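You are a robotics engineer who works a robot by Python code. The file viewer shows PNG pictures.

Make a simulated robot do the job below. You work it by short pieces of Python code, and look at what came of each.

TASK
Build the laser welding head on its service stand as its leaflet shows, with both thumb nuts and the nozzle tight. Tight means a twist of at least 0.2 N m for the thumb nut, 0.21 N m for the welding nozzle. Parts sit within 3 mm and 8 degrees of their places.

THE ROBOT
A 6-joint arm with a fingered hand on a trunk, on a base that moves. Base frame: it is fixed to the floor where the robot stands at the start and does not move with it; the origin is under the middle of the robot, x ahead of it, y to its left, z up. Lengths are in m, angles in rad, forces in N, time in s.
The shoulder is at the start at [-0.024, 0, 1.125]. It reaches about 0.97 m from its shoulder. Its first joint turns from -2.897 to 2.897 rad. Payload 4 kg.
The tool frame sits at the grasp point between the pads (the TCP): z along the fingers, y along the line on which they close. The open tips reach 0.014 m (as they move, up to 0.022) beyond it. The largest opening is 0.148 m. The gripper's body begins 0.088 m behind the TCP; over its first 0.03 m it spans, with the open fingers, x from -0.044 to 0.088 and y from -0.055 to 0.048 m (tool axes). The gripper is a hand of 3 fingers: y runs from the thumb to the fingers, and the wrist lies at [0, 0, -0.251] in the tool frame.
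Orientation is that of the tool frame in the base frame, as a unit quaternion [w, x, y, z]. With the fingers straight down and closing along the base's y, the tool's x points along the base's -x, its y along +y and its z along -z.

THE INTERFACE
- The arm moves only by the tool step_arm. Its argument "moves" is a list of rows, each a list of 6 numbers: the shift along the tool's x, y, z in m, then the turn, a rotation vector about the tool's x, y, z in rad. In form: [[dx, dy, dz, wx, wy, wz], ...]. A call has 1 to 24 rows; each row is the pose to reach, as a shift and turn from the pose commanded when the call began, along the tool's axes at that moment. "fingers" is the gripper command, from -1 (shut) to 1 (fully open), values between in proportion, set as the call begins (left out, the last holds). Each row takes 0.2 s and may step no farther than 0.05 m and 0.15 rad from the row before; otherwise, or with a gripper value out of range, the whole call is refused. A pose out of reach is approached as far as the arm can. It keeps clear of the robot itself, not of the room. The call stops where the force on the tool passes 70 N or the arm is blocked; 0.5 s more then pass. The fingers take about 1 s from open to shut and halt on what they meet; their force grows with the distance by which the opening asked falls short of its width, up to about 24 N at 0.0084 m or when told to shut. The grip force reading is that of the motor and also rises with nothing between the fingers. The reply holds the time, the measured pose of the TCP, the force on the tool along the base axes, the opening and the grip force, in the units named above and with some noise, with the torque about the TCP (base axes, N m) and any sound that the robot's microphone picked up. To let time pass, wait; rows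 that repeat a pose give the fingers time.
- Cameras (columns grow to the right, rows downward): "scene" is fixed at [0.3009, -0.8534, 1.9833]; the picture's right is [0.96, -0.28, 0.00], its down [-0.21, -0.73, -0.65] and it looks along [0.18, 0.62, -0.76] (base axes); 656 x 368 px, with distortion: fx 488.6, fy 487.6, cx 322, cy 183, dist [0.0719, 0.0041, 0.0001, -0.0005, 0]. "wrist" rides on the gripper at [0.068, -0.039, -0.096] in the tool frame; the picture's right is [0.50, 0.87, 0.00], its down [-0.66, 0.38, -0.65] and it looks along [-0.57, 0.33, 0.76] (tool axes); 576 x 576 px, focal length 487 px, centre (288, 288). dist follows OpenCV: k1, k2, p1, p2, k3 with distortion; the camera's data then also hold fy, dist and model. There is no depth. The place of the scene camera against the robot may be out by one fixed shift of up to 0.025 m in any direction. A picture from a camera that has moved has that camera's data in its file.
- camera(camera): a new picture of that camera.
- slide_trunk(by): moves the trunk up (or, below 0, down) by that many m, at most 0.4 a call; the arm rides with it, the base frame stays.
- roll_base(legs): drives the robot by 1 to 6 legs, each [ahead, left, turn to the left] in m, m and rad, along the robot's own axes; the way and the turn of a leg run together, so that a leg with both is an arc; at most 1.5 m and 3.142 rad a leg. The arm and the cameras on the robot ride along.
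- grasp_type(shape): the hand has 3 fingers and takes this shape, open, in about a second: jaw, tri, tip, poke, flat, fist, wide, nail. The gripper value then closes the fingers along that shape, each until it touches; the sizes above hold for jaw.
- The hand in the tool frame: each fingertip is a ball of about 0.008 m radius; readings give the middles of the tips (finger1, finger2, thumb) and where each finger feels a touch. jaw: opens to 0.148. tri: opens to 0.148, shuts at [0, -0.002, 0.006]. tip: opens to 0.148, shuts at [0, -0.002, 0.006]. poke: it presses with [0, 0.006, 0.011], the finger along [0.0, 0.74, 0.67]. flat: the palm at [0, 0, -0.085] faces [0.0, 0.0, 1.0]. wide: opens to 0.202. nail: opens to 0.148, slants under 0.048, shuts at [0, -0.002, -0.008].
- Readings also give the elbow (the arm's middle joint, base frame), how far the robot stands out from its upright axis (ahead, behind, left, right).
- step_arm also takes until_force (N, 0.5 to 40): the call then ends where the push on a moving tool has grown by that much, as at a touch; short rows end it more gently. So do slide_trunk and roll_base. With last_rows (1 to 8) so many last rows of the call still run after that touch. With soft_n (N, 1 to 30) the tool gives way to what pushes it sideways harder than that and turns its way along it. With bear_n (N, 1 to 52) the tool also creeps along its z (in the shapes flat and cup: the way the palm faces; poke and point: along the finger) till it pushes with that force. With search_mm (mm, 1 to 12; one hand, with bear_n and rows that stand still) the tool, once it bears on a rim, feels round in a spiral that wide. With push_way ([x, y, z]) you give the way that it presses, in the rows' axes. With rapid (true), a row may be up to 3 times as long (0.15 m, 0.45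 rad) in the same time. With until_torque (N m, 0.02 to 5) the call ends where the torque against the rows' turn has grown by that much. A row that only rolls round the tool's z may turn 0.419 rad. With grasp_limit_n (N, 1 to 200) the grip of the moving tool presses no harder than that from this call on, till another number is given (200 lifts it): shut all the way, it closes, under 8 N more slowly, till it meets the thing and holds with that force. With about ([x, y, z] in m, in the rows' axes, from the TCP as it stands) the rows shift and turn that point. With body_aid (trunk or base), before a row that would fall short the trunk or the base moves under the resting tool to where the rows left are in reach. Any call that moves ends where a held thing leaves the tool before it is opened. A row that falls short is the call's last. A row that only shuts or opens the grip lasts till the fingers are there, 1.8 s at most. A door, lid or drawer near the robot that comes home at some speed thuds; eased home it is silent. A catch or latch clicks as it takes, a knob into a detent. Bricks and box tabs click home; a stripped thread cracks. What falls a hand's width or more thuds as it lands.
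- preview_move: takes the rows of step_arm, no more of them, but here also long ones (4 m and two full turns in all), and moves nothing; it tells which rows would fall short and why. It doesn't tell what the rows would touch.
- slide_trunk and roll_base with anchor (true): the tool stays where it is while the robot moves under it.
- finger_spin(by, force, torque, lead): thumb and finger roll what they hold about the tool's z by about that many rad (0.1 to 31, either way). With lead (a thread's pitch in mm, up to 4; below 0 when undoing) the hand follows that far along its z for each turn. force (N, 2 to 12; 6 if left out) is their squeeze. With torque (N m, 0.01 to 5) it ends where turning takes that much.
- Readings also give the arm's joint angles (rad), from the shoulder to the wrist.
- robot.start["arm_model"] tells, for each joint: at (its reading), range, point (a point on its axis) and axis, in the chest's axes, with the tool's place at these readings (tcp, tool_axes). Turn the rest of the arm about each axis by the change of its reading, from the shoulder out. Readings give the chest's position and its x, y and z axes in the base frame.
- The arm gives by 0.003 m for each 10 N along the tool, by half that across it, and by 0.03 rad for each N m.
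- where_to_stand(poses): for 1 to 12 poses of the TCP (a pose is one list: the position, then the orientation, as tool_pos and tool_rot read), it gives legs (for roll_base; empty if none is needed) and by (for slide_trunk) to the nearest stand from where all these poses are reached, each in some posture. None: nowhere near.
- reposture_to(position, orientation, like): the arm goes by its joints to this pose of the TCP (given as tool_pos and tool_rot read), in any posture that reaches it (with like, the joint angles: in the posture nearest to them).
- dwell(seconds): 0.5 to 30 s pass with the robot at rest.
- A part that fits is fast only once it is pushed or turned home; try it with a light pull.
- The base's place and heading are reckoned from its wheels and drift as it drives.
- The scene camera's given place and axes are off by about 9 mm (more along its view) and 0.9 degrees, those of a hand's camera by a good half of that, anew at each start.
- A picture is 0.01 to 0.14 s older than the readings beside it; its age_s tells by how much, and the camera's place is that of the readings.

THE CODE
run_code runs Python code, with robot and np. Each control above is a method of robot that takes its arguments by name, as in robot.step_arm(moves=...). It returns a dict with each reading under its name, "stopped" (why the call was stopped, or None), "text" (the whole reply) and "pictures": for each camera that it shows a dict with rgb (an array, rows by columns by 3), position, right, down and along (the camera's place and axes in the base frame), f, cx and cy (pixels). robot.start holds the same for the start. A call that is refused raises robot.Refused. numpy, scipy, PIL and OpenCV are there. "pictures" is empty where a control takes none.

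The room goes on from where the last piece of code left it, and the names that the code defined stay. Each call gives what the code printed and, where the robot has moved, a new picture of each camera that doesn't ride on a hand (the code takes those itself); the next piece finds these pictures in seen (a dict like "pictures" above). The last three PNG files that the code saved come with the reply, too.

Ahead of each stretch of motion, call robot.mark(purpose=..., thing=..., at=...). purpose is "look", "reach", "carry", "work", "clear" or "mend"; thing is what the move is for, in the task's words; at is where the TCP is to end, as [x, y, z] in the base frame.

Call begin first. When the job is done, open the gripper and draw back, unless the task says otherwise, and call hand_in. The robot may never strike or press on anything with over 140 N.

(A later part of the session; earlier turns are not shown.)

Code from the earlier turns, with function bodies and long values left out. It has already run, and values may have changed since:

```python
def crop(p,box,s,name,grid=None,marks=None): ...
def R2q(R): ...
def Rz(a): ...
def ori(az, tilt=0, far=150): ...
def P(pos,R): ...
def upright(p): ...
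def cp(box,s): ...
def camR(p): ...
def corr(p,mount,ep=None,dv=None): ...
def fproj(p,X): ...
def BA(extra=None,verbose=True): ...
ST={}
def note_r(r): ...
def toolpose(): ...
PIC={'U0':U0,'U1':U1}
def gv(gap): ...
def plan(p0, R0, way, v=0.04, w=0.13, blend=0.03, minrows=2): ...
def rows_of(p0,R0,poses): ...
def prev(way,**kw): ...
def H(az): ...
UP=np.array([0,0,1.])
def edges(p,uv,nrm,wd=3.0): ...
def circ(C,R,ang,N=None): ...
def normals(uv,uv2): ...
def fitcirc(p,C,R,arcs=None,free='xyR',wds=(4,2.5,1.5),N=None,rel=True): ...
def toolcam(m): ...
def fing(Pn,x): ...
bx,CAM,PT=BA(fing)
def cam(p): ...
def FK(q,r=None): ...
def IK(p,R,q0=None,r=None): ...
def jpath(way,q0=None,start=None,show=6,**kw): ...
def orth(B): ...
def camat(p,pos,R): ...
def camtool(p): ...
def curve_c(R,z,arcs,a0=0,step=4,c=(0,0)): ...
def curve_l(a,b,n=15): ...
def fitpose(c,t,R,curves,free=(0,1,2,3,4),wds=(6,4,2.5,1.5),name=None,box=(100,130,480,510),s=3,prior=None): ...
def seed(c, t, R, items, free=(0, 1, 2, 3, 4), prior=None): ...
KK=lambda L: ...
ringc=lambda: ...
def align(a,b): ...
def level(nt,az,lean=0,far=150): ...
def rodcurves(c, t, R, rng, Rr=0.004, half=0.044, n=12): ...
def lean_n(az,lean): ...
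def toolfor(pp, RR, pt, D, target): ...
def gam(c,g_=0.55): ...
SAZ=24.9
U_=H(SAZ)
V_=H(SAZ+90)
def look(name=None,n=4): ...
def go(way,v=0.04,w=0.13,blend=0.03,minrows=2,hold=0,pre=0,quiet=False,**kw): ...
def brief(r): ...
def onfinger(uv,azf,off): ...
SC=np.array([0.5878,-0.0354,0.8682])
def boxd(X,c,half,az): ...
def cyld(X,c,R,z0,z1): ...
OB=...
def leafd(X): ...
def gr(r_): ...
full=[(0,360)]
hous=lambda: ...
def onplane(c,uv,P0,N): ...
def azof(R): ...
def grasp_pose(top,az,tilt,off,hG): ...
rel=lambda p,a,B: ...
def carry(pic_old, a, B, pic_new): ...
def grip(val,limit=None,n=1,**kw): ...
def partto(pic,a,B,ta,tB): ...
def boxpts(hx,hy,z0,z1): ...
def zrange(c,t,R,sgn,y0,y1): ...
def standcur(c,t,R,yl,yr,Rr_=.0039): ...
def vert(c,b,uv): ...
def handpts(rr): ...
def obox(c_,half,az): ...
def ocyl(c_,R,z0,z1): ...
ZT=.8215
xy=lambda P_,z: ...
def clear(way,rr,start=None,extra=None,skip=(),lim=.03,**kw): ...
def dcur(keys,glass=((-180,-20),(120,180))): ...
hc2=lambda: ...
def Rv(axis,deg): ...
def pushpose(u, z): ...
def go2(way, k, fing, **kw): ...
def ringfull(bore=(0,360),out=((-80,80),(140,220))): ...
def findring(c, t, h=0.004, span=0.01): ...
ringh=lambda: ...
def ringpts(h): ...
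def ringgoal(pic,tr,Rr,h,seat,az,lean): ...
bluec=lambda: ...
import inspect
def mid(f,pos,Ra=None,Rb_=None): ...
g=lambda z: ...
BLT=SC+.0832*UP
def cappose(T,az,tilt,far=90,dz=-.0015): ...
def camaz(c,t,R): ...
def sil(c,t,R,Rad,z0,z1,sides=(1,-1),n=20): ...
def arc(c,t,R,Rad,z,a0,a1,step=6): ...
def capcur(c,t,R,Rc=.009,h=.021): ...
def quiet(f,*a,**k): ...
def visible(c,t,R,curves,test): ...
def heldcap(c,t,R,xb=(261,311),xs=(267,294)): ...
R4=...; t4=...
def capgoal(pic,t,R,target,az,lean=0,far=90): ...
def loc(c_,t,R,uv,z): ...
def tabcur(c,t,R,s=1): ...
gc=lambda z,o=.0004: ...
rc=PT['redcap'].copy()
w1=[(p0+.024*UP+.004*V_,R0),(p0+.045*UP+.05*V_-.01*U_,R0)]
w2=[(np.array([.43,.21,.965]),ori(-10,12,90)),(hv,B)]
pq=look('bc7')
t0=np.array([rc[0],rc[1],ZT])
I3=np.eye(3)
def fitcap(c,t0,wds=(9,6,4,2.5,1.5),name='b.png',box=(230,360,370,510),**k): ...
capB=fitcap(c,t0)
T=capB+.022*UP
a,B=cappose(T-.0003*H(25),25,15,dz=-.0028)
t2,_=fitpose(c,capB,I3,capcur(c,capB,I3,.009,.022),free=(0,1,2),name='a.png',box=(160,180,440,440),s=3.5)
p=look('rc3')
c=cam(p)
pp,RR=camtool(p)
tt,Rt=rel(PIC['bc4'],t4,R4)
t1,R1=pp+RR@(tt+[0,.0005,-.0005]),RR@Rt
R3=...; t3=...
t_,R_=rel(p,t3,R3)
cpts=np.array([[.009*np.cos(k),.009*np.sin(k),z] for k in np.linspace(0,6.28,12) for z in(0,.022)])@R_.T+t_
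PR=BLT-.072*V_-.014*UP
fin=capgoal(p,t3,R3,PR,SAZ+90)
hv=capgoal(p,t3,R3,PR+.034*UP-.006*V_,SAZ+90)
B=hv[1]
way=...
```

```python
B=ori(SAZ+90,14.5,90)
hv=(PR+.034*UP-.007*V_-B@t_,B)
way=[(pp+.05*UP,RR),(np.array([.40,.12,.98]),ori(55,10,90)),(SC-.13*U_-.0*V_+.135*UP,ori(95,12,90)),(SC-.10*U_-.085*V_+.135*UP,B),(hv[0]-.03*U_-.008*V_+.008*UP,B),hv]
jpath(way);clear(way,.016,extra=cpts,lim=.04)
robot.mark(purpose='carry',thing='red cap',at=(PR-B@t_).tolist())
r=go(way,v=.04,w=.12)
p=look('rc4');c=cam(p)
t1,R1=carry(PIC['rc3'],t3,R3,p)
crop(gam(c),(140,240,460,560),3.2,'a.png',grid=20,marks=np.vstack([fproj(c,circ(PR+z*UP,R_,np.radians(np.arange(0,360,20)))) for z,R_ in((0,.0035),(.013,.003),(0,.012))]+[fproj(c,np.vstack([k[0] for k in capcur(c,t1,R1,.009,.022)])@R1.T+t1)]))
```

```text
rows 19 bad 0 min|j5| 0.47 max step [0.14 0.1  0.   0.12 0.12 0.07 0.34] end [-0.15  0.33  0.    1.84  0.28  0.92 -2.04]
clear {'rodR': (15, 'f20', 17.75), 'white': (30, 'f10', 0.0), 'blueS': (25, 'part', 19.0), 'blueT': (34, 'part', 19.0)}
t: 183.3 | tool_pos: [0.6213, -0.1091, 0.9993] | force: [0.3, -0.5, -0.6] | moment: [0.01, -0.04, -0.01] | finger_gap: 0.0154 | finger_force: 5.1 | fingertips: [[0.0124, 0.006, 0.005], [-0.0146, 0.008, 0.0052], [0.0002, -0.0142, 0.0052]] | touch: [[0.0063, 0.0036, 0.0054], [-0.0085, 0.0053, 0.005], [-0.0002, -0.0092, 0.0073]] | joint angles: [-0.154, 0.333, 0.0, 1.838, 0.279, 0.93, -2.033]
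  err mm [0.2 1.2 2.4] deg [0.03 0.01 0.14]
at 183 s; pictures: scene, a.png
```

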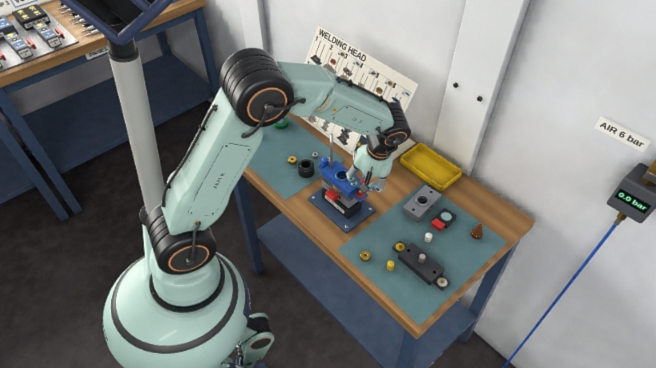

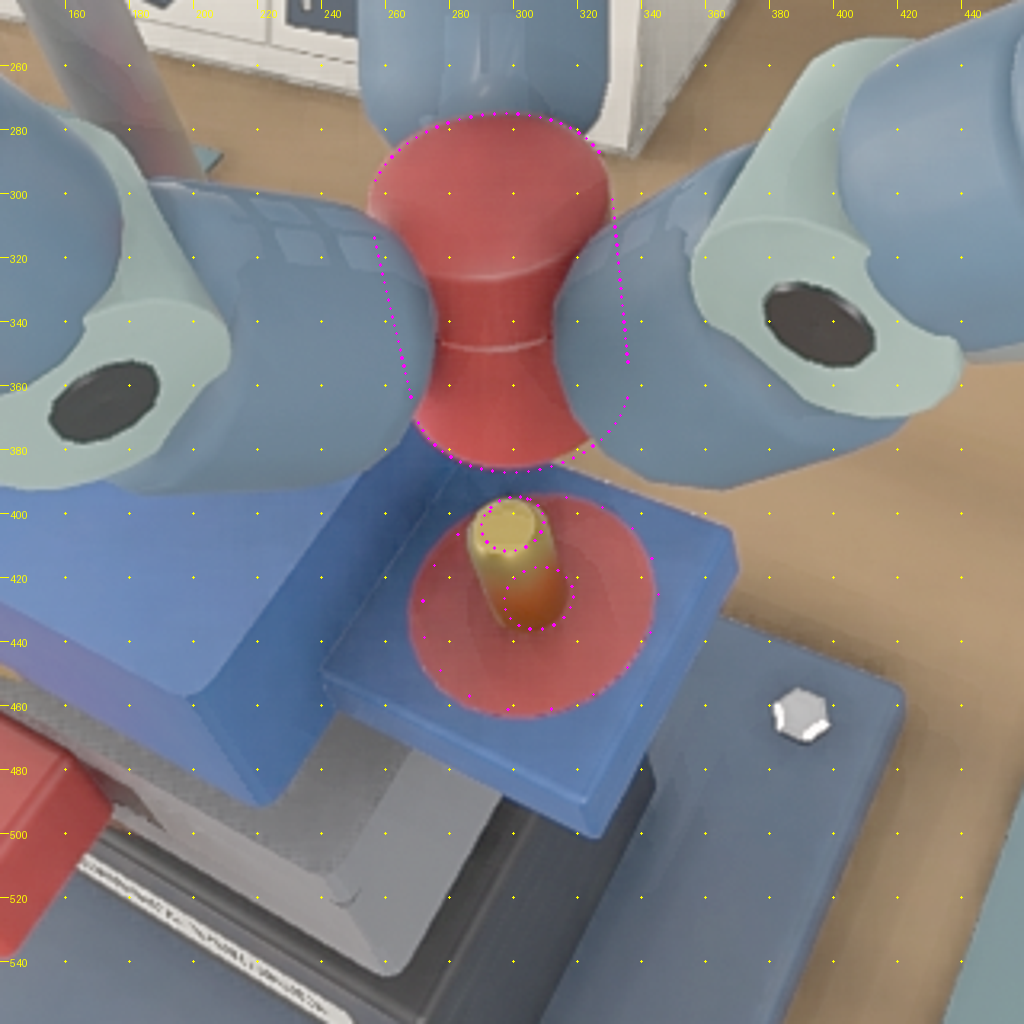

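```python
def heldcap(c,t,R,xb=(261,311),xm=(263,290)):
    return visible(c,t,R,arc(c,t,R,.009,.0003,-80,80,3),lambda x,y:xb[0]<x<xb[1])+visible(c,t,R,arc(c,t,R,.0089,.022,100,260,4),lambda x,y:y<300)+visible(c,t,R,arc(c,t,R,.0089,.0215,-60,60,4),lambda x,y:xm[0]<x<xm[1])
t5,R5=fitpose(gam(c),t1,R1,heldcap(c,t1,R1,xb=(271,320),xm=(277,310)),free=(0,1,2,3,4),wds=(4,2.5,1.5),name='b.png',box=(220,250,380,410),s=5,prior=[.003,.003,.001,.05,.05,.05])
print(rel(p,t5,R5)[0],R5[:,2],np.degrees(np.arccos(-rel(p,t5,R5)[1][2,2])))
Rp=Rz(SAZ+180)
tp,Rp=fitpose(gam(c),PR,Rp,tabcur(c,PR,Rp)[:3]+[curve_c(.0126,.0003,[(-100,150)])],free=(0,1,2,5),wds=(6,4,2.5,1.5),name='a.png',box=(220,370,390,520),s=6)
print(tp-PR,azof(Rp))
tt,_=fitpose(gam(c),tp+.013*UP,I3,[curve_c(.0028,0,full,step=12)],free=(0,1),wds=(2,1.5))
print('pin top',(Rp.T@(tt-tp)*1000).round(1))
pp,RR=camtool(p)
for tl in(14.5,13.5,12.5):
    t_,R_=rel(p,t5,R5);B=ori(SAZ+90,tl,90);print(tl,(B@R_)[:,2],np.degrees(np.arccos((B@R_)[2,2])).round(1));clear([],[.015,.016,.014],start=(tp-B@t_,B))
```

```text
fit [ 0.6208 -0.1051  0.9729] rot [-1.12 -0.84  0.  ] med 0.1 p80 0.35 sd [0.0001 0.0002 0.0002 0.0047 0.0065]
[-0.0015 -0.002   0.0253] [ 0.1064 -0.0469  0.9932] 10.45060521460334
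fit [ 0.6174 -0.0999  0.9365] rot [ 0.    0.   -0.73] med 0.14 p80 0.25 sd [0.0001 0.0002 0.0003 0.0042]
[-0.0007  0.0008 -0.0009] -155.82777122344126
fit [ 0.6175 -0.1002  0.9495] rot [0. 0. 0.] med 0.04 p80 0.51 sd [0.0001 0.0001]
pin top [ 0.1  0.2 13. ]
14.5 [ 0.1061 -0.0467  0.9933] 6.7
clear {'rodR': (3, 'palm', 0.0), 'blueS': (3, 'f20', 0.0), 'blueT': (8, 'th0', 0.0)}
13.5 [ 0.0988 -0.031   0.9946] 5.9
clear {'rodR': (1, 'palm', 0.0), 'blueS': (2, 'f20', 0.0), 'blueT': (8, 'th0', 0.0)}
12.5 [ 0.0914 -0.0152  0.9957] 5.3
clear {'rodR': (-1, 'palm', 0.0), 'blueS': (2, 'f20', 0.0), 'blueT': (8, 'th0', 0.0)}
at 183 s; pictures: b.png, a.png
```

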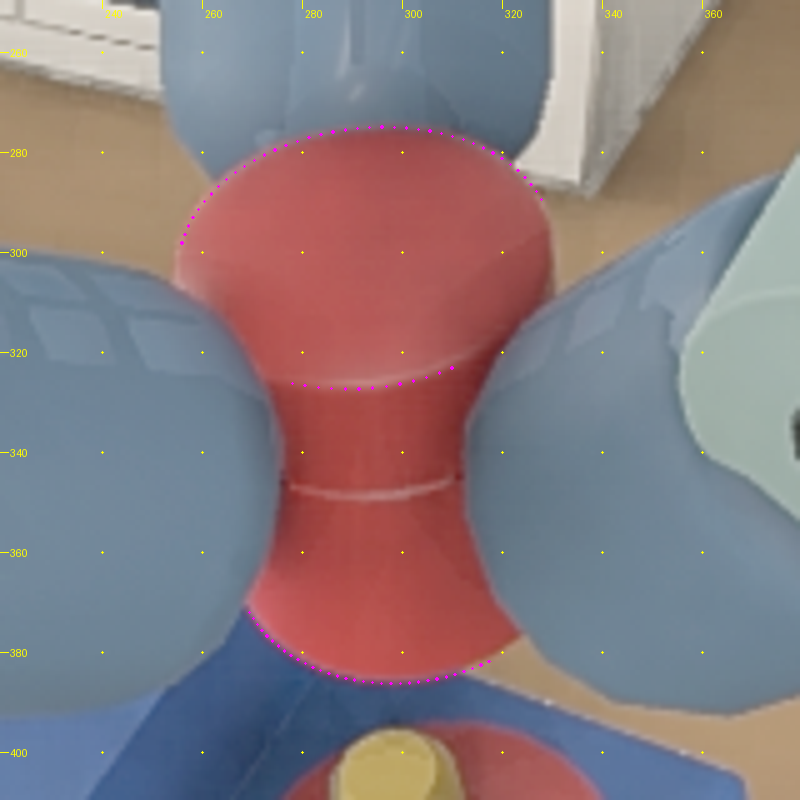

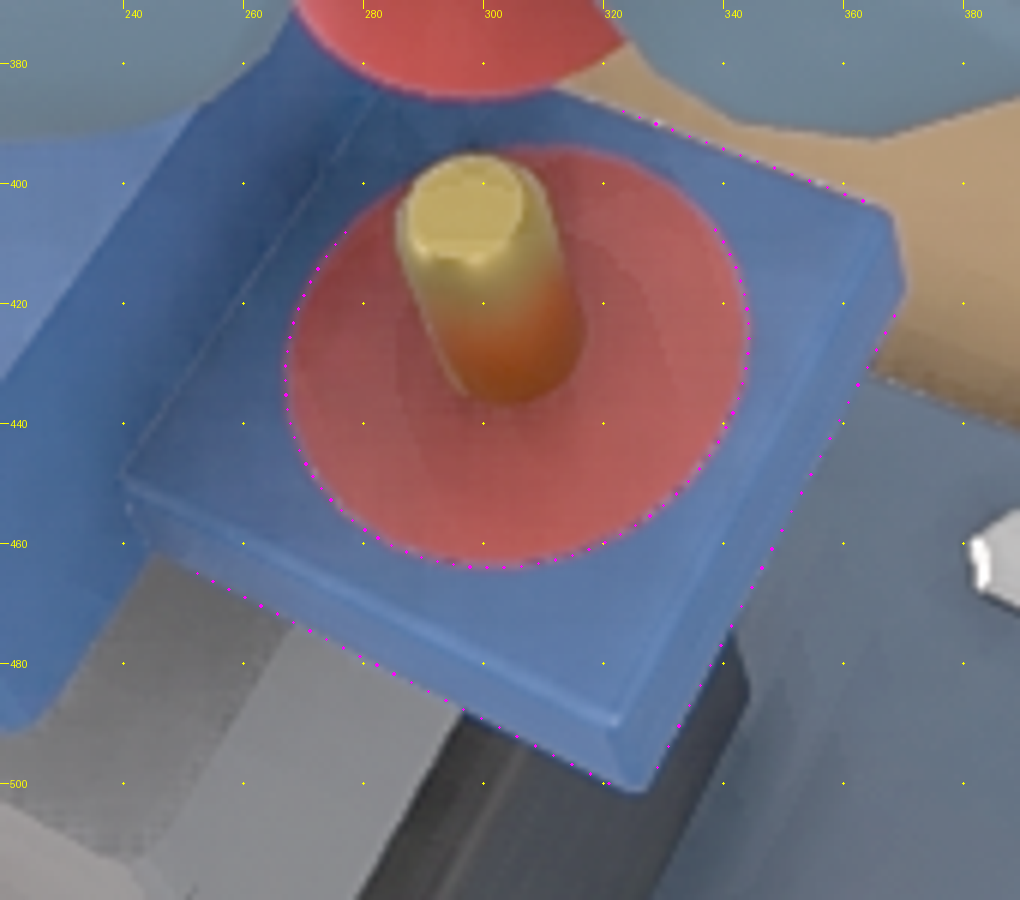

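```python
c2=cam(PIC['rc2'])
tx,Rx=fitpose(gam(c2),t2,I3,heldcap(c2,t2,I3,xb=(278,330),xm=(272,305)),free=(0,1,2,3,4),wds=(4,2.5,1.5),prior=[.003,.003,.001,.05,.05,.05])
print(tx-t2,Rx[:,2])
for (cc,t,R) in((c2,t2,I3),(c,t5,R5)):
    u=fproj(cc,np.array([t+R@(H(k)*.009+.0147*UP) for k in range(360)]));i=np.argmax(u[:,1]);print(u[i])
crop(gam(c),(240,260,350,400),7,'a.png',grid=10,marks=fproj(c,np.array([t5+R5@(H(k)*.009+z*UP) for k in range(0,360,8) for z in(0,.0147,.022)])))
```

```text
fit [0.3676 0.28   0.8206] rot [0.45 0.45 0.  ] med 0.11 p80 0.27 sd [0.0002 0.0001 0.0001 0.0068 0.0052]
[ 0.0002 -0.     -0.0002] [ 0.0078 -0.0079  0.9999]
[287.2231 358.1819]
[292.1413 347.9741]
at 183 s; pictures: a.png
```

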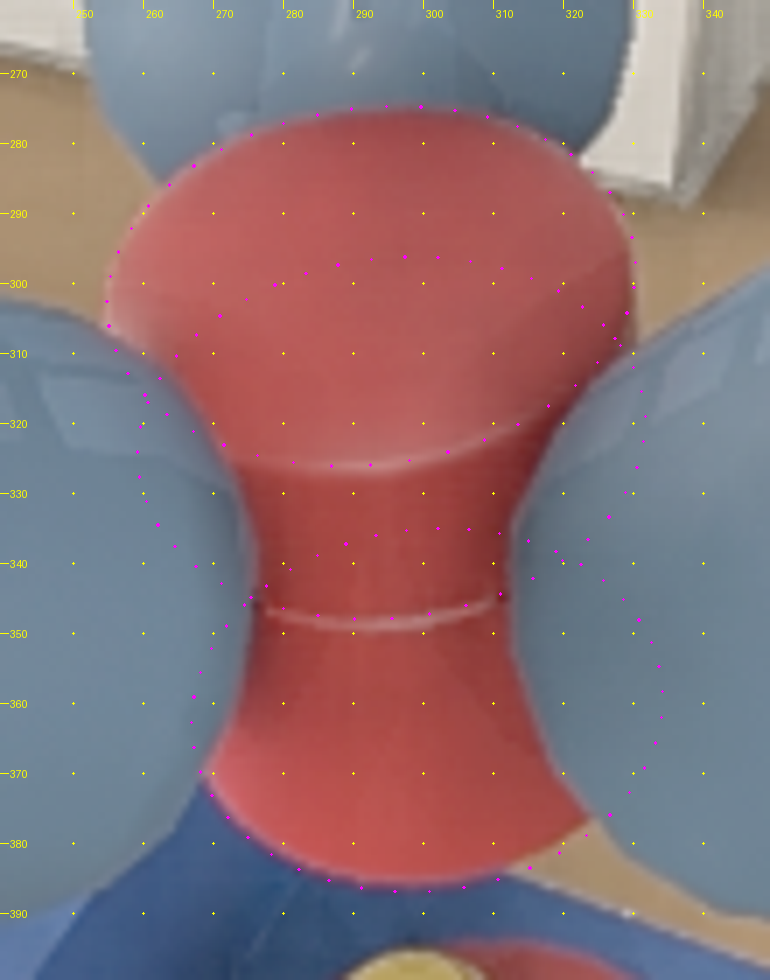

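```python
t_,R_=rel(p,t5,R5)
n0=R5[:,2];n1=n0-(n0@U_)*U_;n1/=np.linalg.norm(n1)
B=align(n0,n1)@RR;print((B@R_)[:,2])
pin=tp+Rp@[.0001,.0002,0]
gc=lambda z,o:(pin+z*UP-o*V_-B@t_,B)
clear([gc(.0165,.0003),gc(0,-.0002)],[.015,.016,.014])
r=go([gc(.022,.0003),gc(.0165,.0003)],v=.007,w=.04,blend=.003)
r=go([gc(-.002,-.0002)],v=.004,until_force=4)
p=look('rc5');c=cam(p)
t1,R1=carry(PIC['rc4'],t5,R5,p);print(t1-pin)
crop(gam(c),(140,200,460,520),3.2,'a.png',grid=20)
```

```text
[ 0.0369 -0.0795  0.9962]
clear {'rodR': (3, 'palm', 2.0), 'blueS': (3, 'f10', 2.0), 'blueT': (7, 'th0', 2.0)}
t: 184.6 | tool_pos: [0.6177, -0.1066, 0.9781] | force: [-0.2, -0.4, -0.3] | moment: [0.01, -0.01, -0.02] | finger_gap: 0.0154 | finger_force: 4.8 | fingertips: [[0.0124, 0.006, 0.005], [-0.0146, 0.008, 0.0052], [0.0002, -0.0142, 0.0052]] | touch: [[0.0065, 0.0036, 0.0049], [-0.0084, 0.0053, 0.0053], [0.0003, -0.0092, 0.0072]] | joint angles: [-0.15, 0.318, 0.0, 1.941, 0.356, 0.775, -2.124]
  err mm [ 1.7 -0.3  0.1] deg [ 0.02 -0.34 -0.01]
t: 186.5 | tool_pos: [0.6165, -0.1052, 0.9598] | force: [0.5, 0.6, 2.4] | moment: [0.04, -0.02, 0.02] | finger_gap: 0.016 | finger_force: 6.7 | fingertips: [[0.01, 0.0063, 0.0051], [-0.0135, 0.0082, 0.0047], [-0.0002, -0.0136, 0.0039]] | touch: [[0.0062, 0.0049, 0.0052], [-0.0091, 0.0048, 0.0056], [-0.0002, -0.0075, 0.0048]] | joint angles: [-0.15, 0.351, 0.0, 1.953, 0.372, 0.733, -2.145]
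  err mm [ 0.8 -0.1  0.2] deg [-0.01 -0.42 -0.06]
[ 0.0004  0.0002 -0.0018]
at 187 s; pictures: scene, a.png
```

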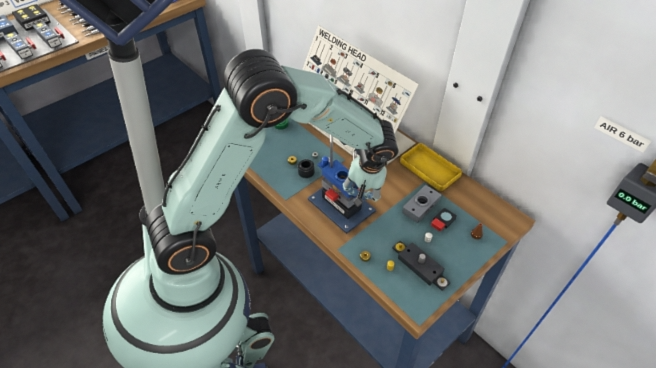

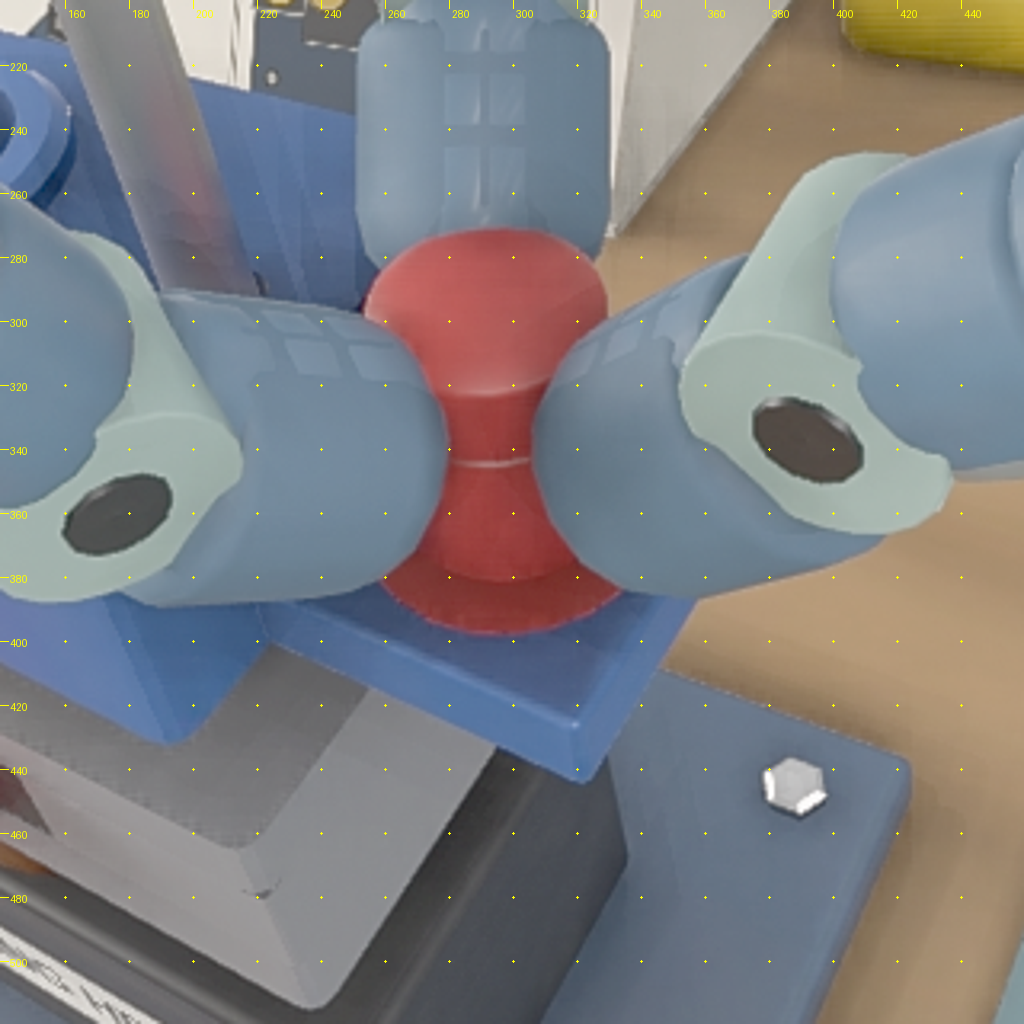

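```python
OB['rcapS']=ocyl(PR,.009,PR[2],PR[2]+.0225)
p0,R0=ST['cmd']
gt=PT['green'].copy();gt[2]=ZT+.022
GAZ=40
a,B=grasp_pose(gt,GAZ,3,.0245,-.0115);hv=a+.06*UP
w1=[(p0+.024*UP-.004*V_,R0),(p0+.04*UP-.025*V_-.04*U_,R0)]
w2=[(SC-.135*U_-.05*V_+.145*UP,ori(50,3,150)),(SC-.135*U_+.12*V_+.14*UP,ori(45,3,150)),(hv+[-.02,-.05,.03],B),(hv,B)]
jpath(w1+w2);clear(w1,.021,lim=.04);clear(w2,.0605,start=w1[-1],lim=.04)
clear([(a,B)],.0605,start=(hv,B),lim=.04)
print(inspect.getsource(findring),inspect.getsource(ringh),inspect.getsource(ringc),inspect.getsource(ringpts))
print([k for k in PIC])
```

```text
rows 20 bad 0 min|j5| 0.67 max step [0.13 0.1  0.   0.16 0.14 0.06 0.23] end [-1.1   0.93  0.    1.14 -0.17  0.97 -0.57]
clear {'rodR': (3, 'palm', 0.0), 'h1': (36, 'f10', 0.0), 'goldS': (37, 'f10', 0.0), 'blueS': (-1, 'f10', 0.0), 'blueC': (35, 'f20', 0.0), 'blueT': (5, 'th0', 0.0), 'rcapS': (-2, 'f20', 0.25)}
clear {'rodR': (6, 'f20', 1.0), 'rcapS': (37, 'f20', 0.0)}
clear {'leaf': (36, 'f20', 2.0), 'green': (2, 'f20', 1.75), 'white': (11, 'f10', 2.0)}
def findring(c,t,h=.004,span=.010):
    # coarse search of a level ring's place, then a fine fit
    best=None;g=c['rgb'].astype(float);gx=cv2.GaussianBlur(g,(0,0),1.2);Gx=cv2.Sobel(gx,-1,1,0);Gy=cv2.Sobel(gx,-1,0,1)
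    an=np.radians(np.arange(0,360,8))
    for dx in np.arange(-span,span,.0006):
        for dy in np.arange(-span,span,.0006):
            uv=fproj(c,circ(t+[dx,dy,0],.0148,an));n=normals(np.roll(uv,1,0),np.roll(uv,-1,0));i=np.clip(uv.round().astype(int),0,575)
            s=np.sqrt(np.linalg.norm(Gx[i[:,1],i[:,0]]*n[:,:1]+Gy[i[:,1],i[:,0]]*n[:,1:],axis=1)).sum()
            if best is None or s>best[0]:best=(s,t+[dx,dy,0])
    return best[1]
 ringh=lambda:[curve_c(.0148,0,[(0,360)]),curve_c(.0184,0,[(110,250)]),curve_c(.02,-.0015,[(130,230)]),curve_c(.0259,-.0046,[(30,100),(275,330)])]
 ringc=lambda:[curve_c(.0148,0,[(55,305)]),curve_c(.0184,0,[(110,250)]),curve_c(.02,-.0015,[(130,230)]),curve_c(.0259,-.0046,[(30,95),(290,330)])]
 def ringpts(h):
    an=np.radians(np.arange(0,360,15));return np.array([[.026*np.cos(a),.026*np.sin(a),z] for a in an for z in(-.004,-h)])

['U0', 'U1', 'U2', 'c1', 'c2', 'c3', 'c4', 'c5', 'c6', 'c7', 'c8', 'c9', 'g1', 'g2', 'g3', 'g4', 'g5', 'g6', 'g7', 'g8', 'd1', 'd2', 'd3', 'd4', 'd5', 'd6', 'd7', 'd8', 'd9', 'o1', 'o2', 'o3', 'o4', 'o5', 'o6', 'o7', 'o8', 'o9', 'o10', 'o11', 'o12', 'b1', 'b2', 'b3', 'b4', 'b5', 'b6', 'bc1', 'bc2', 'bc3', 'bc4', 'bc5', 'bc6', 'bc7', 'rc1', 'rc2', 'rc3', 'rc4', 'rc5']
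at 187 s; pictures: none, as the robot has not moved
```

```python
w1=[(p0+.026*UP-.004*V_,R0),(p0+.04*UP-.025*V_-.07*U_,R0)]
w2=[(SC-.15*U_-.05*V_+.145*UP,ori(50,3,150)),(SC-.14*U_+.12*V_+.14*UP,ori(45,3,150)),(hv+[-.02,-.05,.03],B),(hv,B)]
jpath(w1+w2);clear(w2,.0605,start=w1[-1],lim=.04)
robot.mark(purpose='clear',thing='red cap',at=w1[-1][0].tolist())
r=go([(p0+.001*UP,R0)],hold=1,fingers=gr(.0205),grasp_limit_n=200)
r=go(w1,v=.022,blend=.008)
pq=look('rc6')
robot.mark(purpose='reach',thing='green lens ring',at=a.tolist())
r=go(w2,v=.042,w=.13,fingers=gr(.0605))
p=look('n1');c=cam(p)
crop(gam(cam(pq)),(0,0,576,576),1.6,'b.png',grid=40)
crop(gam(c),(0,0,576,576),1.8,'a.png',grid=40,marks=fproj(c,circ(gt,.0148,np.radians(np.arange(0,360,10)))))
```

```text
rows 20 bad 0 min|j5| 0.67 max step [0.14 0.11 0.   0.16 0.16 0.06 0.27] end [-1.1   0.93  0.    1.14 -0.17  0.97 -0.57]
clear {'rodR': (21, 'f20', 0.0), 'rcapS': (38, 'f20', 0.0)}
t: 187.9 | tool_pos: [0.6172, -0.106, 0.9603] | force: [0.1, -0.3, 1.2] | moment: [-0.02, 0.01, 0.0] | finger_gap: 0.0252 | finger_force: 0.0 | fingertips: [[0.0172, 0.0103, 0.0067], [-0.0172, 0.0103, 0.0059], [0.0002, -0.0201, 0.0049]] | joint angles: [-0.15, 0.351, 0.0, 1.951, 0.372, 0.735, -2.145]
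  err mm [ 1.  -0.6 -0.7] deg [-0.12  0.07 -0.  ]
t: 189.8 | tool_pos: [0.5631, -0.1576, 0.9995] | force: [0.3, -0.3, -0.2] | moment: [0.0, 0.0, 0.03] | finger_gap: 0.0253 | finger_force: 0.0 | fingertips: [[0.0172, 0.0103, 0.0067], [-0.0172, 0.0103, 0.0059], [0.0002, -0.0201, 0.0049]] | joint angles: [-0.037, 0.159, 0.0, 2.121, 0.372, 0.787, -2.248]
  err mm [ 0.2 -0.8 -0.3] deg [ 0.03  0.05 -0.05]
t: 193.7 | tool_pos: [0.4805, 0.3457, 0.8991] | force: [0.7, 0.9, -0.7] | moment: [-0.01, 0.03, -0.01] | finger_gap: 0.1032 | finger_force: 0.1 | fingertips: [[0.0514, 0.0303, 0.006], [-0.0518, 0.0305, 0.0055], [0.0002, -0.0612, 0.0056]] | joint angles: [-1.096, 0.934, 0.0, 1.127, -0.166, 0.981, -0.571]
  err mm [-0.4  1.2  0.7] deg [-0.2   0.21  0.1 ]
at 194 s; pictures: scene, b.png, a.png
```

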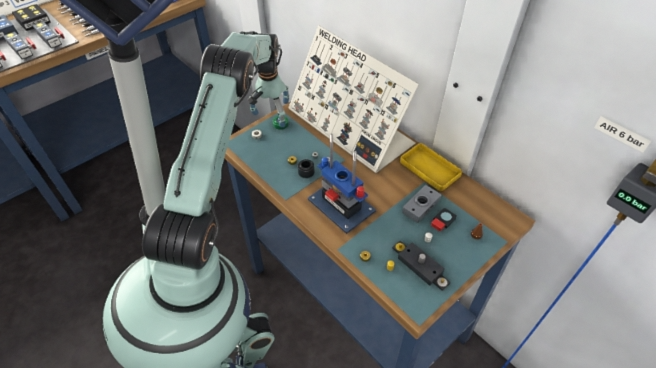

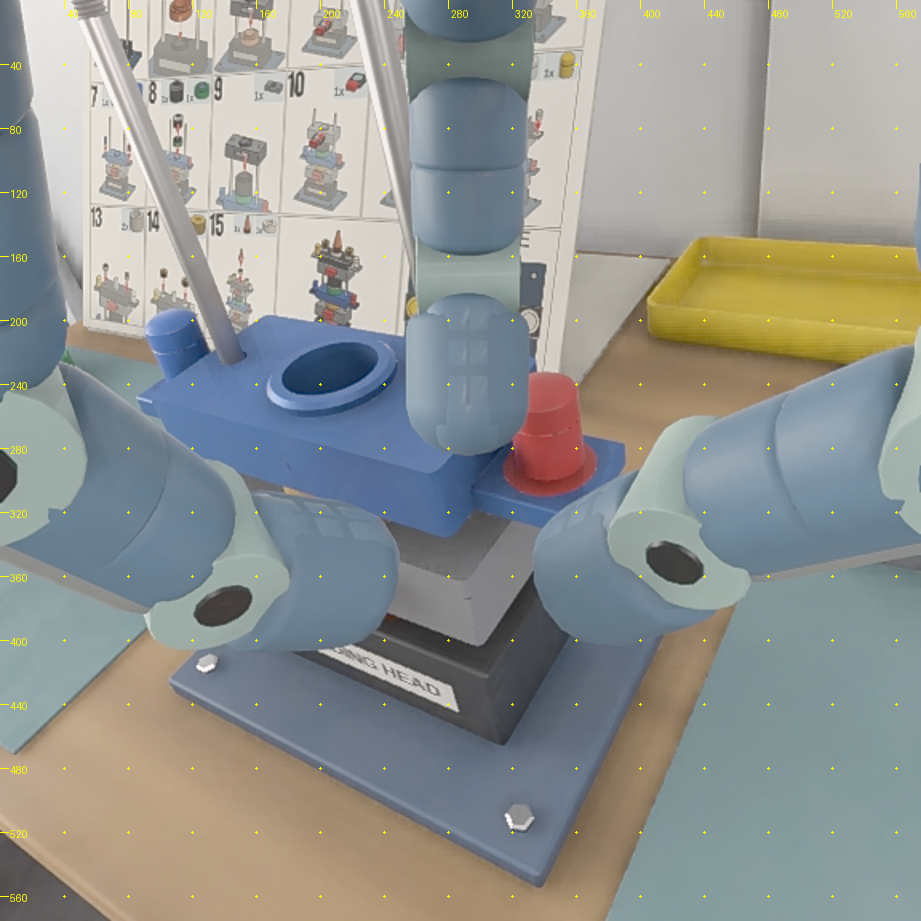

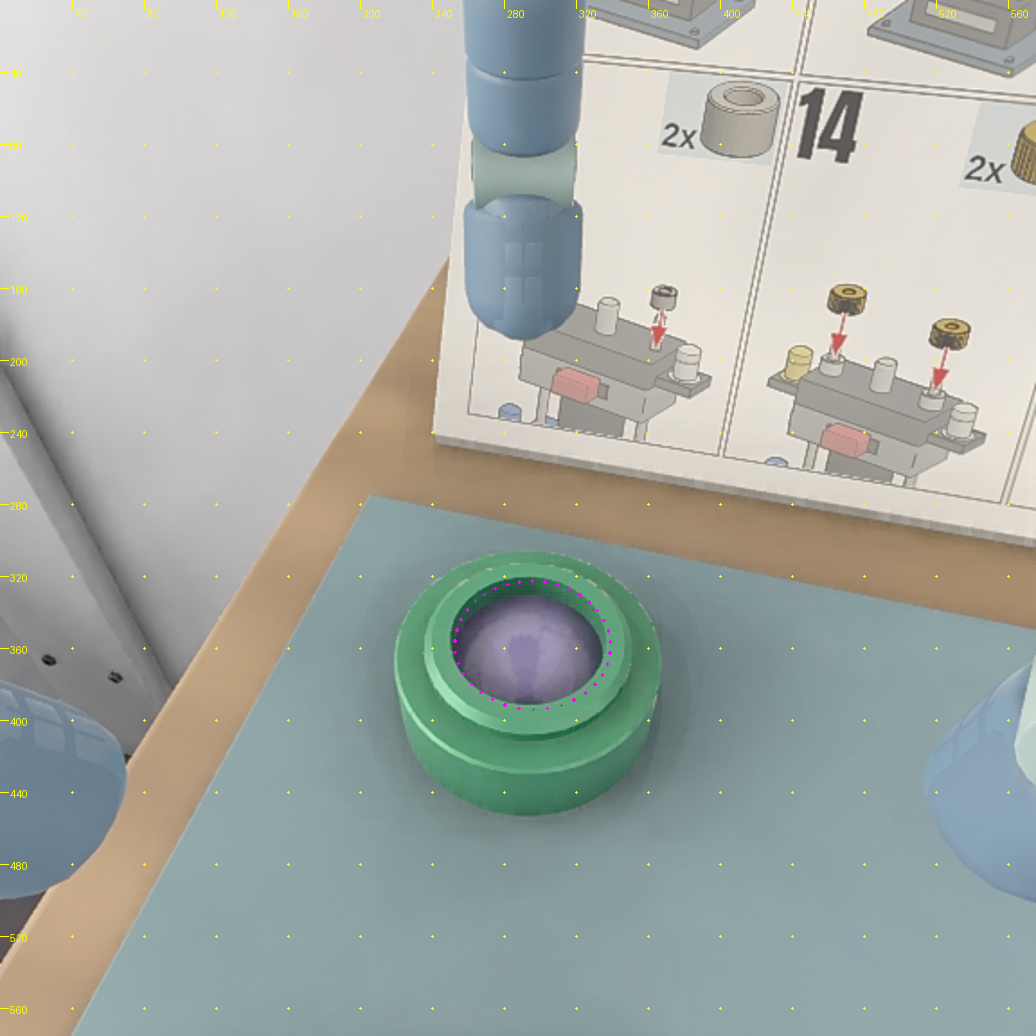

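```python
for k in ['o%d'%i for i in range(1,13)]: print(k,PIC[k]['tips'].round(4).tolist())
tg=findring(c,gt,span=.005)
tg,Rg=fitpose(gam(c),tg,Rz(GAZ),ringfull(),free=(0,1,2),wds=(3,2,1.5),name='a.png',box=(190,280,400,470),s=4.5)
print(tg-gt)
for z in(-.021,-.022,-.023): print(z,fproj(c,tg+z*UP-.026*H(GAZ)))
a,B=grasp_pose(tg,GAZ,3,.0245,-.0115)
clear([(a,B)],.0605,lim=.04)
```

```text
o1 [[0.0546, 0.0319, 0.0066], [-0.0555, 0.0317, 0.0066], [-0.0004, -0.063, 0.0063]]
o2 [[0.0546, 0.0319, 0.0066], [-0.0555, 0.0317, 0.0066], [-0.0004, -0.063, 0.0063]]
o3 [[0.0023, -0.0063, 0.0027], [-0.0488, 0.0278, 0.0063], [0.0002, -0.046, 0.0062]]
o4 [[0.0543, 0.0325, 0.0058], [-0.0547, 0.032, 0.0061], [0.0, -0.0629, 0.0061]]
o5 [[0.0138, 0.0011, 0.0041], [-0.0428, 0.0229, 0.0064], [-0.0007, -0.0439, 0.0053]]
o6 [[0.0138, 0.0011, 0.0041], [-0.0413, 0.0218, 0.0054], [-0.0007, -0.0439, 0.0053]]
o7 [[0.0524, 0.0303, 0.0059], [-0.053, 0.0296, 0.0058], [-0.0001, -0.0605, 0.006]]
o8 [[0.0061, 0.0014, 0.003], [-0.0481, 0.0293, 0.0065], [-0.0005, -0.0078, 0.0044]]
o9 [[0.0059, 0.001, 0.0029], [-0.0467, 0.0289, 0.0057], [-0.0005, -0.0078, 0.0044]]
o10 [[0.0059, 0.001, 0.0029], [-0.0467, 0.0289, 0.0057], [-0.0005, -0.0078, 0.0044]]
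o11 [[0.0059, 0.001, 0.0029], [-0.0467, 0.0289, 0.0057], [-0.0005, -0.0078, 0.0044]]
o12 [[0.0522, 0.0306, 0.0064], [-0.053, 0.0306, 0.0062], [-0.0002, -0.0606, 0.0062]]
fit [0.5008 0.3614 0.8437] rot [0. 0. 0.] med 0.12 p80 0.25 sd [0.0001 0.0001 0.0002]
[0.0001 0.0011 0.0002]
-0.021 [[292.7646 452.978 ]]
-0.022 [[292.7392 454.2627]]
-0.023 [[292.714  455.5362]]
clear {'leaf': (36, 'f20', 2.0), 'green': (3, 'f20', 2.0), 'white': (12, 'f10', 2.0)}
at 194 s; pictures: a.png
```

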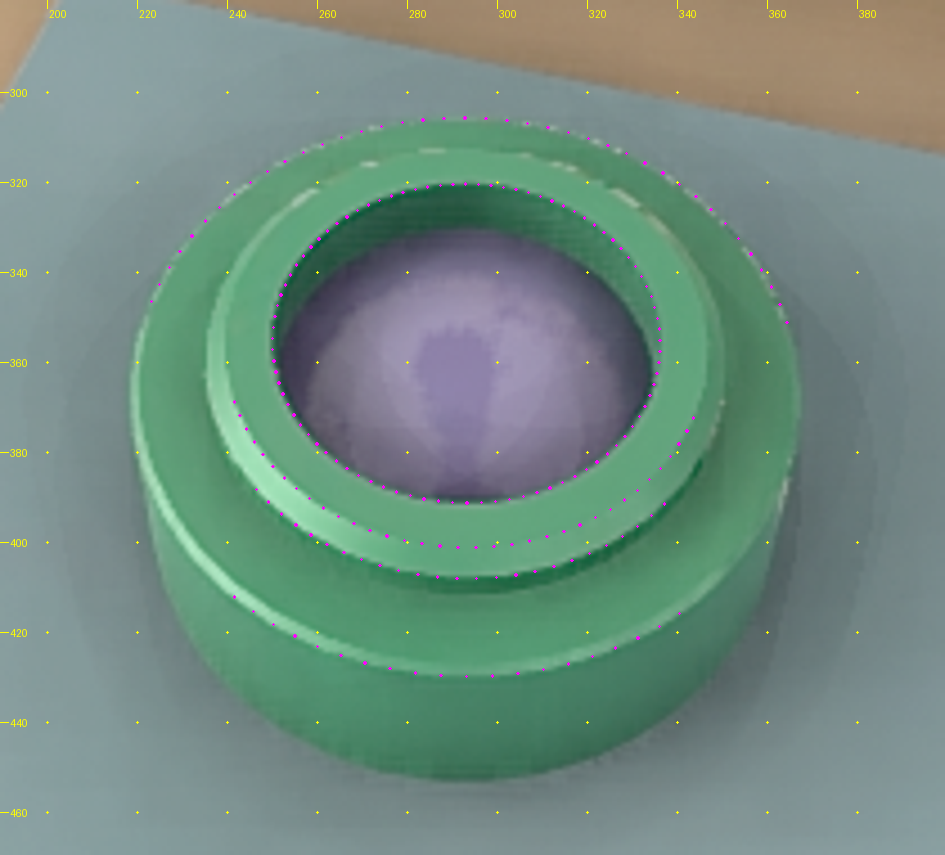

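```python
r=go([(a+.025*UP+.002*H(GAZ),B),(a,B)],v=.016,blend=.01)
p=look('n2');c=cam(p)
tg2=findring(c,tg,span=.004)
tg2,Rg2=fitpose(gam(c),tg2,Rz(GAZ),ringfull(bore=(50,310),out=((40,80),(-80,-40),(140,220))),free=(0,1,2),wds=(3,2,1.5),name='a.png',box=(130,100,450,420),s=3)
print(rel(p,tg2,Rg2)[0],B.T@(tg-a))
```

```text
t: 195.2 | tool_pos: [0.482, 0.3461, 0.8375] | force: [1.0, 0.6, 2.2] | moment: [0.03, 0.15, -0.04] | finger_gap: 0.1031 | finger_force: 0.0 | fingertips: [[0.0514, 0.0303, 0.006], [-0.0518, 0.0305, 0.0055], [0.0002, -0.0612, 0.0056]] | touch: [[0.0579, 0.0277, 0.0158], -, -] | joint angles: [-1.082, 1.023, 0.0, 1.133, -0.175, 0.876, -0.565]
  err mm [ 1.1 -0.5 -0.4] deg [0.28 0.   0.02]
fit [0.5011 0.3588 0.8433] rot [0. 0. 0.] med 0.11 p80 0.22 sd [0.0001 0.0001 0.0001]
[-0.0206  0.0116 -0.0043] [-0.0217  0.0125 -0.0042]
at 195 s; pictures: scene, a.png
```

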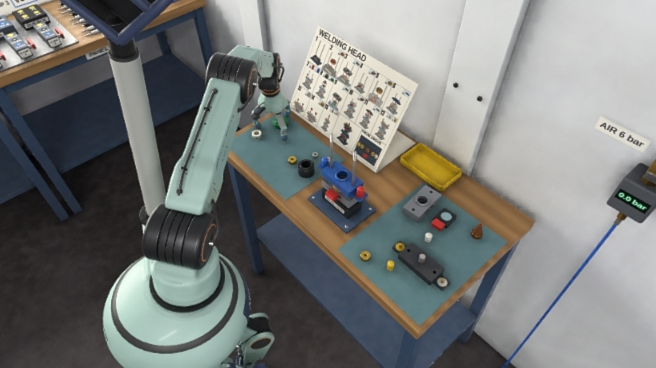

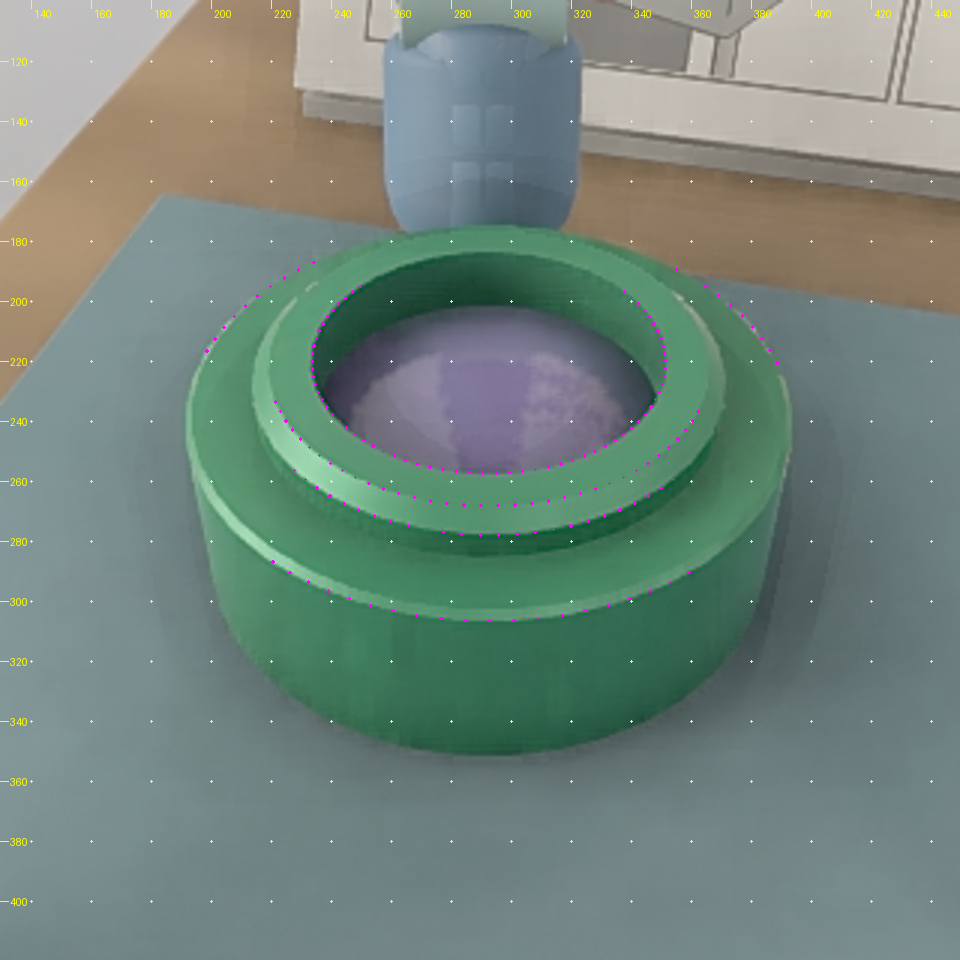

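```python
pp,RR=ST['cmd']
r=go([(pp+.002*UP-.001*H(GAZ),RR)],minrows=1)
r=grip(-1,limit=200)
p=look('n3');c=cam(p)
tg3=findring(c,tg2,span=.006)
tg3,Rg3=fitpose(gam(c),tg3,Rz(GAZ),ringh(),free=(0,1,2,3,4),wds=(3,2,1.5),name='a.png',box=(130,100,450,420),s=3)
print(rel(p,tg3,Rg3)[0],Rg3[:,2],tg3-tg2)
```

```text
t: 195.9 | tool_pos: [0.4823, 0.3445, 0.8398] | force: [-0.4, -0.3, 0.0] | moment: [0.02, 0.03, -0.03] | finger_gap: 0.1045 | finger_force: 0.2 | fingertips: [[0.0527, 0.0291, 0.0068], [-0.0518, 0.0305, 0.0055], [0.0, -0.0603, 0.006]] | joint angles: [-1.084, 1.018, 0.0, 1.14, -0.175, 0.876, -0.564]
  err mm [0.1 1.1 0.2] deg [ 0.01 -0.05  0.1 ]
t: 200.3 | tool_pos: [0.4824, 0.3445, 0.8394] | force: [-0.2, -0.7, 0.1] | mean force: [0.11, 0.05, -0.04] | moment: [0.0, 0.01, -0.01] | finger_gap: 0.0314 | finger_force: 17.1 | fingertips: [[0.0072, -0.0002, 0.0021], [-0.0468, 0.0283, 0.0061], [-0.0001, -0.0087, 0.0037]] | touch: [-, [-0.0428, 0.0256, 0.005], [-0.0008, -0.0038, 0.0044]] | joint angles: [-1.084, 1.019, 0.0, 1.138, -0.175, 0.876, -0.564]
fit [0.5014 0.3632 0.8455] rot [-0.59  1.79  0.  ] med 0.11 p80 0.21 sd [0.0002 0.0002 0.0002 0.0023 0.0029]
[-0.0215  0.015  -0.004 ] [0.0172 0.028  0.9995] [0.0003 0.0043 0.0022]
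at 200 s; pictures: scene, a.png
```

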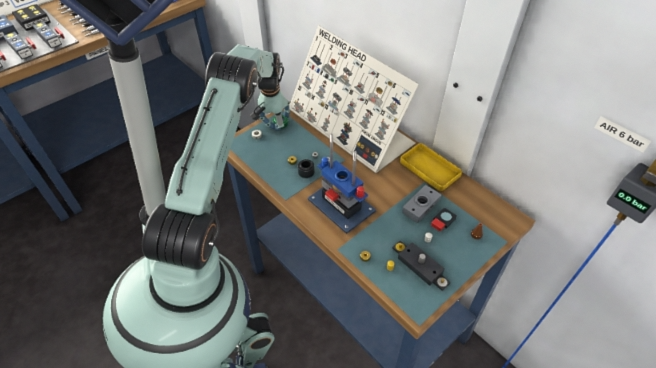

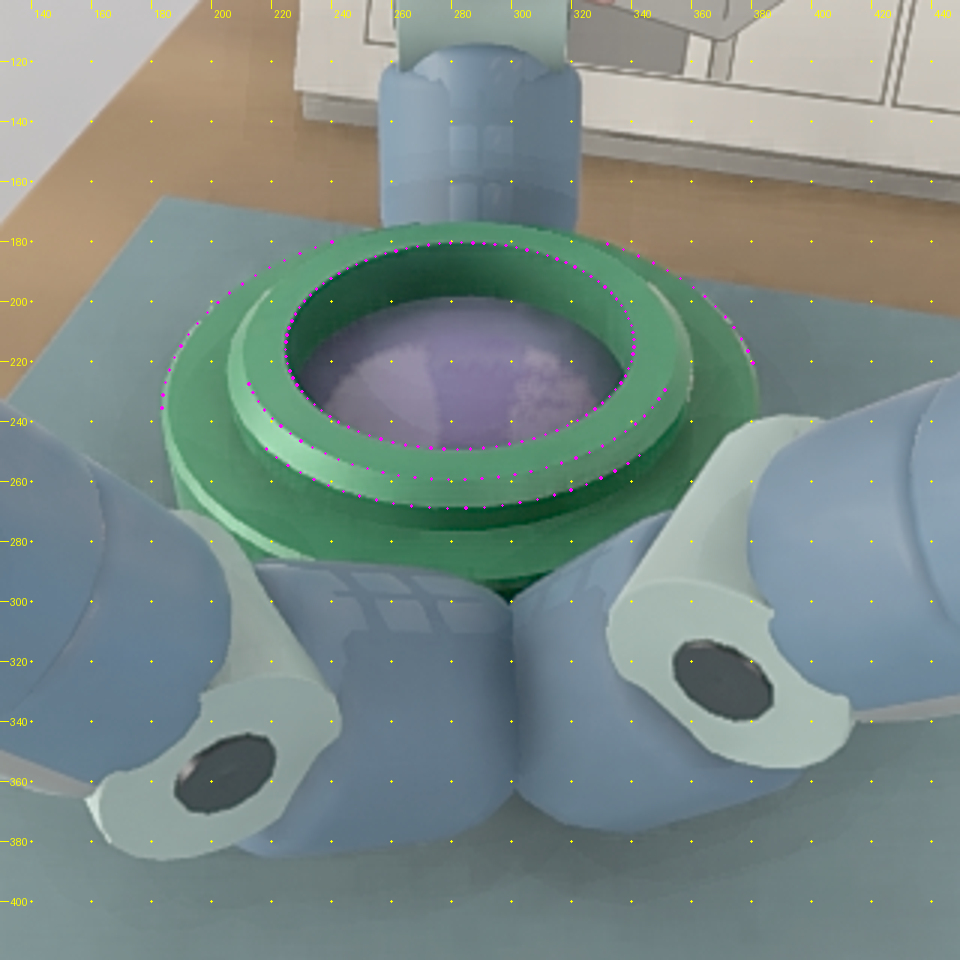

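```python
OB.pop('green',None)
t_,R_=rel(p,tg3,Rg3);rp=ringpts(.022)@R_.T+t_
for daz in(-6,-3,0,3):
    for lean in(1.2,2.5):
        f=ringgoal(p,tg3,Rg3,.022,BLT,SAZ+daz,lean);print(daz,lean,end=' ');clear([],[.007,.055,.0087],start=f,lim=.02)
```

```text
-6 1.2 clear {'rodL': (4, 'palm', 0.0), 'rodR': (7, 'palm', 0.0), 'goldS': (19, 'th0', 0.0), 'blueS': (1, 'th0', 0.0), 'blueC': (1, 'f10', 0.0), 'blueT': (20, 'f10', 0.0)}
-6 2.5 clear {'rodL': (6, 'palm', 0.0), 'rodR': (9, 'palm', 0.0), 'goldS': (19, 'f10', 0.0), 'blueS': (0, 'th0', 0.0), 'blueC': (1, 'f10', 0.0), 'blueT': (20, 'f10', 0.0)}
-3 1.2 clear {'rodL': (6, 'palm', 0.0), 'rodR': (5, 'palm', 0.0), 'goldS': (19, 'th0', 0.0), 'blueS': (1, 'th0', 0.0), 'blueC': (1, 'f10', 0.0)}
-3 2.5 clear {'rodL': (7, 'palm', 0.0), 'rodR': (7, 'palm', 0.0), 'goldS': (19, 'f10', 0.0), 'blueS': (0, 'th0', 0.0), 'blueC': (1, 'f10', 0.0), 'blueT': (20, 'f10', 0.0)}
0 1.2 clear {'rodL': (7, 'palm', 0.0), 'rodR': (3, 'palm', 0.0), 'goldS': (19, 'th0', 0.0), 'blueS': (1, 'th0', 0.0), 'blueC': (1, 'f10', 0.0)}
0 2.5 clear {'rodL': (8, 'palm', 0.0), 'rodR': (5, 'palm', 0.0), 'goldS': (19, 'f10', 0.0), 'blueS': (0, 'th0', 0.0), 'blueC': (1, 'f10', 0.0), 'blueT': (20, 'f10', 0.0)}
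3 1.2 clear {'rodL': (8, 'palm', 0.0), 'rodR': (1, 'palm', 0.0), 'goldS': (19, 'th0', 0.0), 'blueS': (1, 'th0', 0.0), 'blueC': (1, 'f10', 0.0)}
3 2.5 clear {'rodL': (9, 'palm', 0.0), 'rodR': (3, 'palm', 0.0), 'goldS': (19, 'f10', 0.0), 'blueS': (0, 'th0', 0.0), 'blueC': (1, 'f10', 0.0), 'blueT': (20, 'th0', 0.0)}
at 200 s; pictures: none, as the robot has not moved
```

```python
hv=ringgoal(p,tg3,Rg3,.022,BLT+.05*UP-.004*U_,SAZ-3.5,1.5);B=hv[1]
pp,RR=ST['cmd']
way=[(pp+.045*UP,RR),(np.array([.45,.16,1.0]),mid(.6,[0,0,0],RR,B)[1]),(hv[0]-.10*U_+.025*V_+.008*UP,B),(hv[0]-.05*U_+.003*UP,B),hv]
jpath(way);clear(way,[.007,.055,.0087],extra=rp,lim=.04)
robot.mark(purpose='carry',thing='green lens ring',at=(hv[0]-.05*UP).tolist())
r=go(way,v=.038,w=.12)
p=look('n4');c=cam(p)
t1,R1=carry(PIC['n3'],tg3,Rg3,p)
tg4,Rg4=fitpose(gam(c),t1,R1,ringh(),free=(0,1,2,3,4),wds=(4,2.5,1.5))
print(rel(p,tg4,Rg4)[0],Rg4[:,2])
crop(gam(c),(0,0,576,576),1.8,'a.png',grid=40,marks=np.vstack([fproj(c,circ(BLT+.004*UP,.0148,np.radians(np.arange(0,360,10))))]+[fproj(c,BLT+Rz(SAZ)@[x,y,0]) for x in(-.028,.028) for y in np.linspace(-.0556,.0556,20)]))
```

```text
rows 17 bad 0 min|j5| 0.65 max step [0.1  0.11 0.   0.15 0.03 0.05 0.1 ] end [-0.47  0.13  0.    2.09 -0.09  0.69 -0.89]
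clear {'rodL': (14, 'part', 17.0), 'rodR': (15, 'part', 17.0), 'white': (29, 'f10', 0.0)}
t: 204.4 | tool_pos: [0.5569, -0.0492, 1.0168] | force: [0.0, -0.2, -0.4] | moment: [-0.03, 0.05, -0.02] | finger_gap: 0.0308 | finger_force: 24.2 | fingertips: [[0.0072, -0.0002, 0.0021], [-0.0471, 0.0277, 0.0047], [-0.0001, -0.0087, 0.0037]] | touch: [-, [-0.0429, 0.0244, 0.0056], [-0.0009, -0.0034, 0.0045]] | joint angles: [-0.473, 0.131, 0.0, 2.091, -0.093, 0.693, -0.887]
  err mm [-3.1 -1.  -0.1] deg [-0.13  0.29 -0.11]
fit [ 0.5796 -0.0381  1.0233] rot [-0.65 -0.7   0.  ] med 0.1 p80 0.22 sd [0.0002 0.0001 0.0001 0.002  0.0025]
[-0.0209  0.015  -0.0043] [-0.0348 -0.001   0.9994]
at 204 s; pictures: scene, a.png
```

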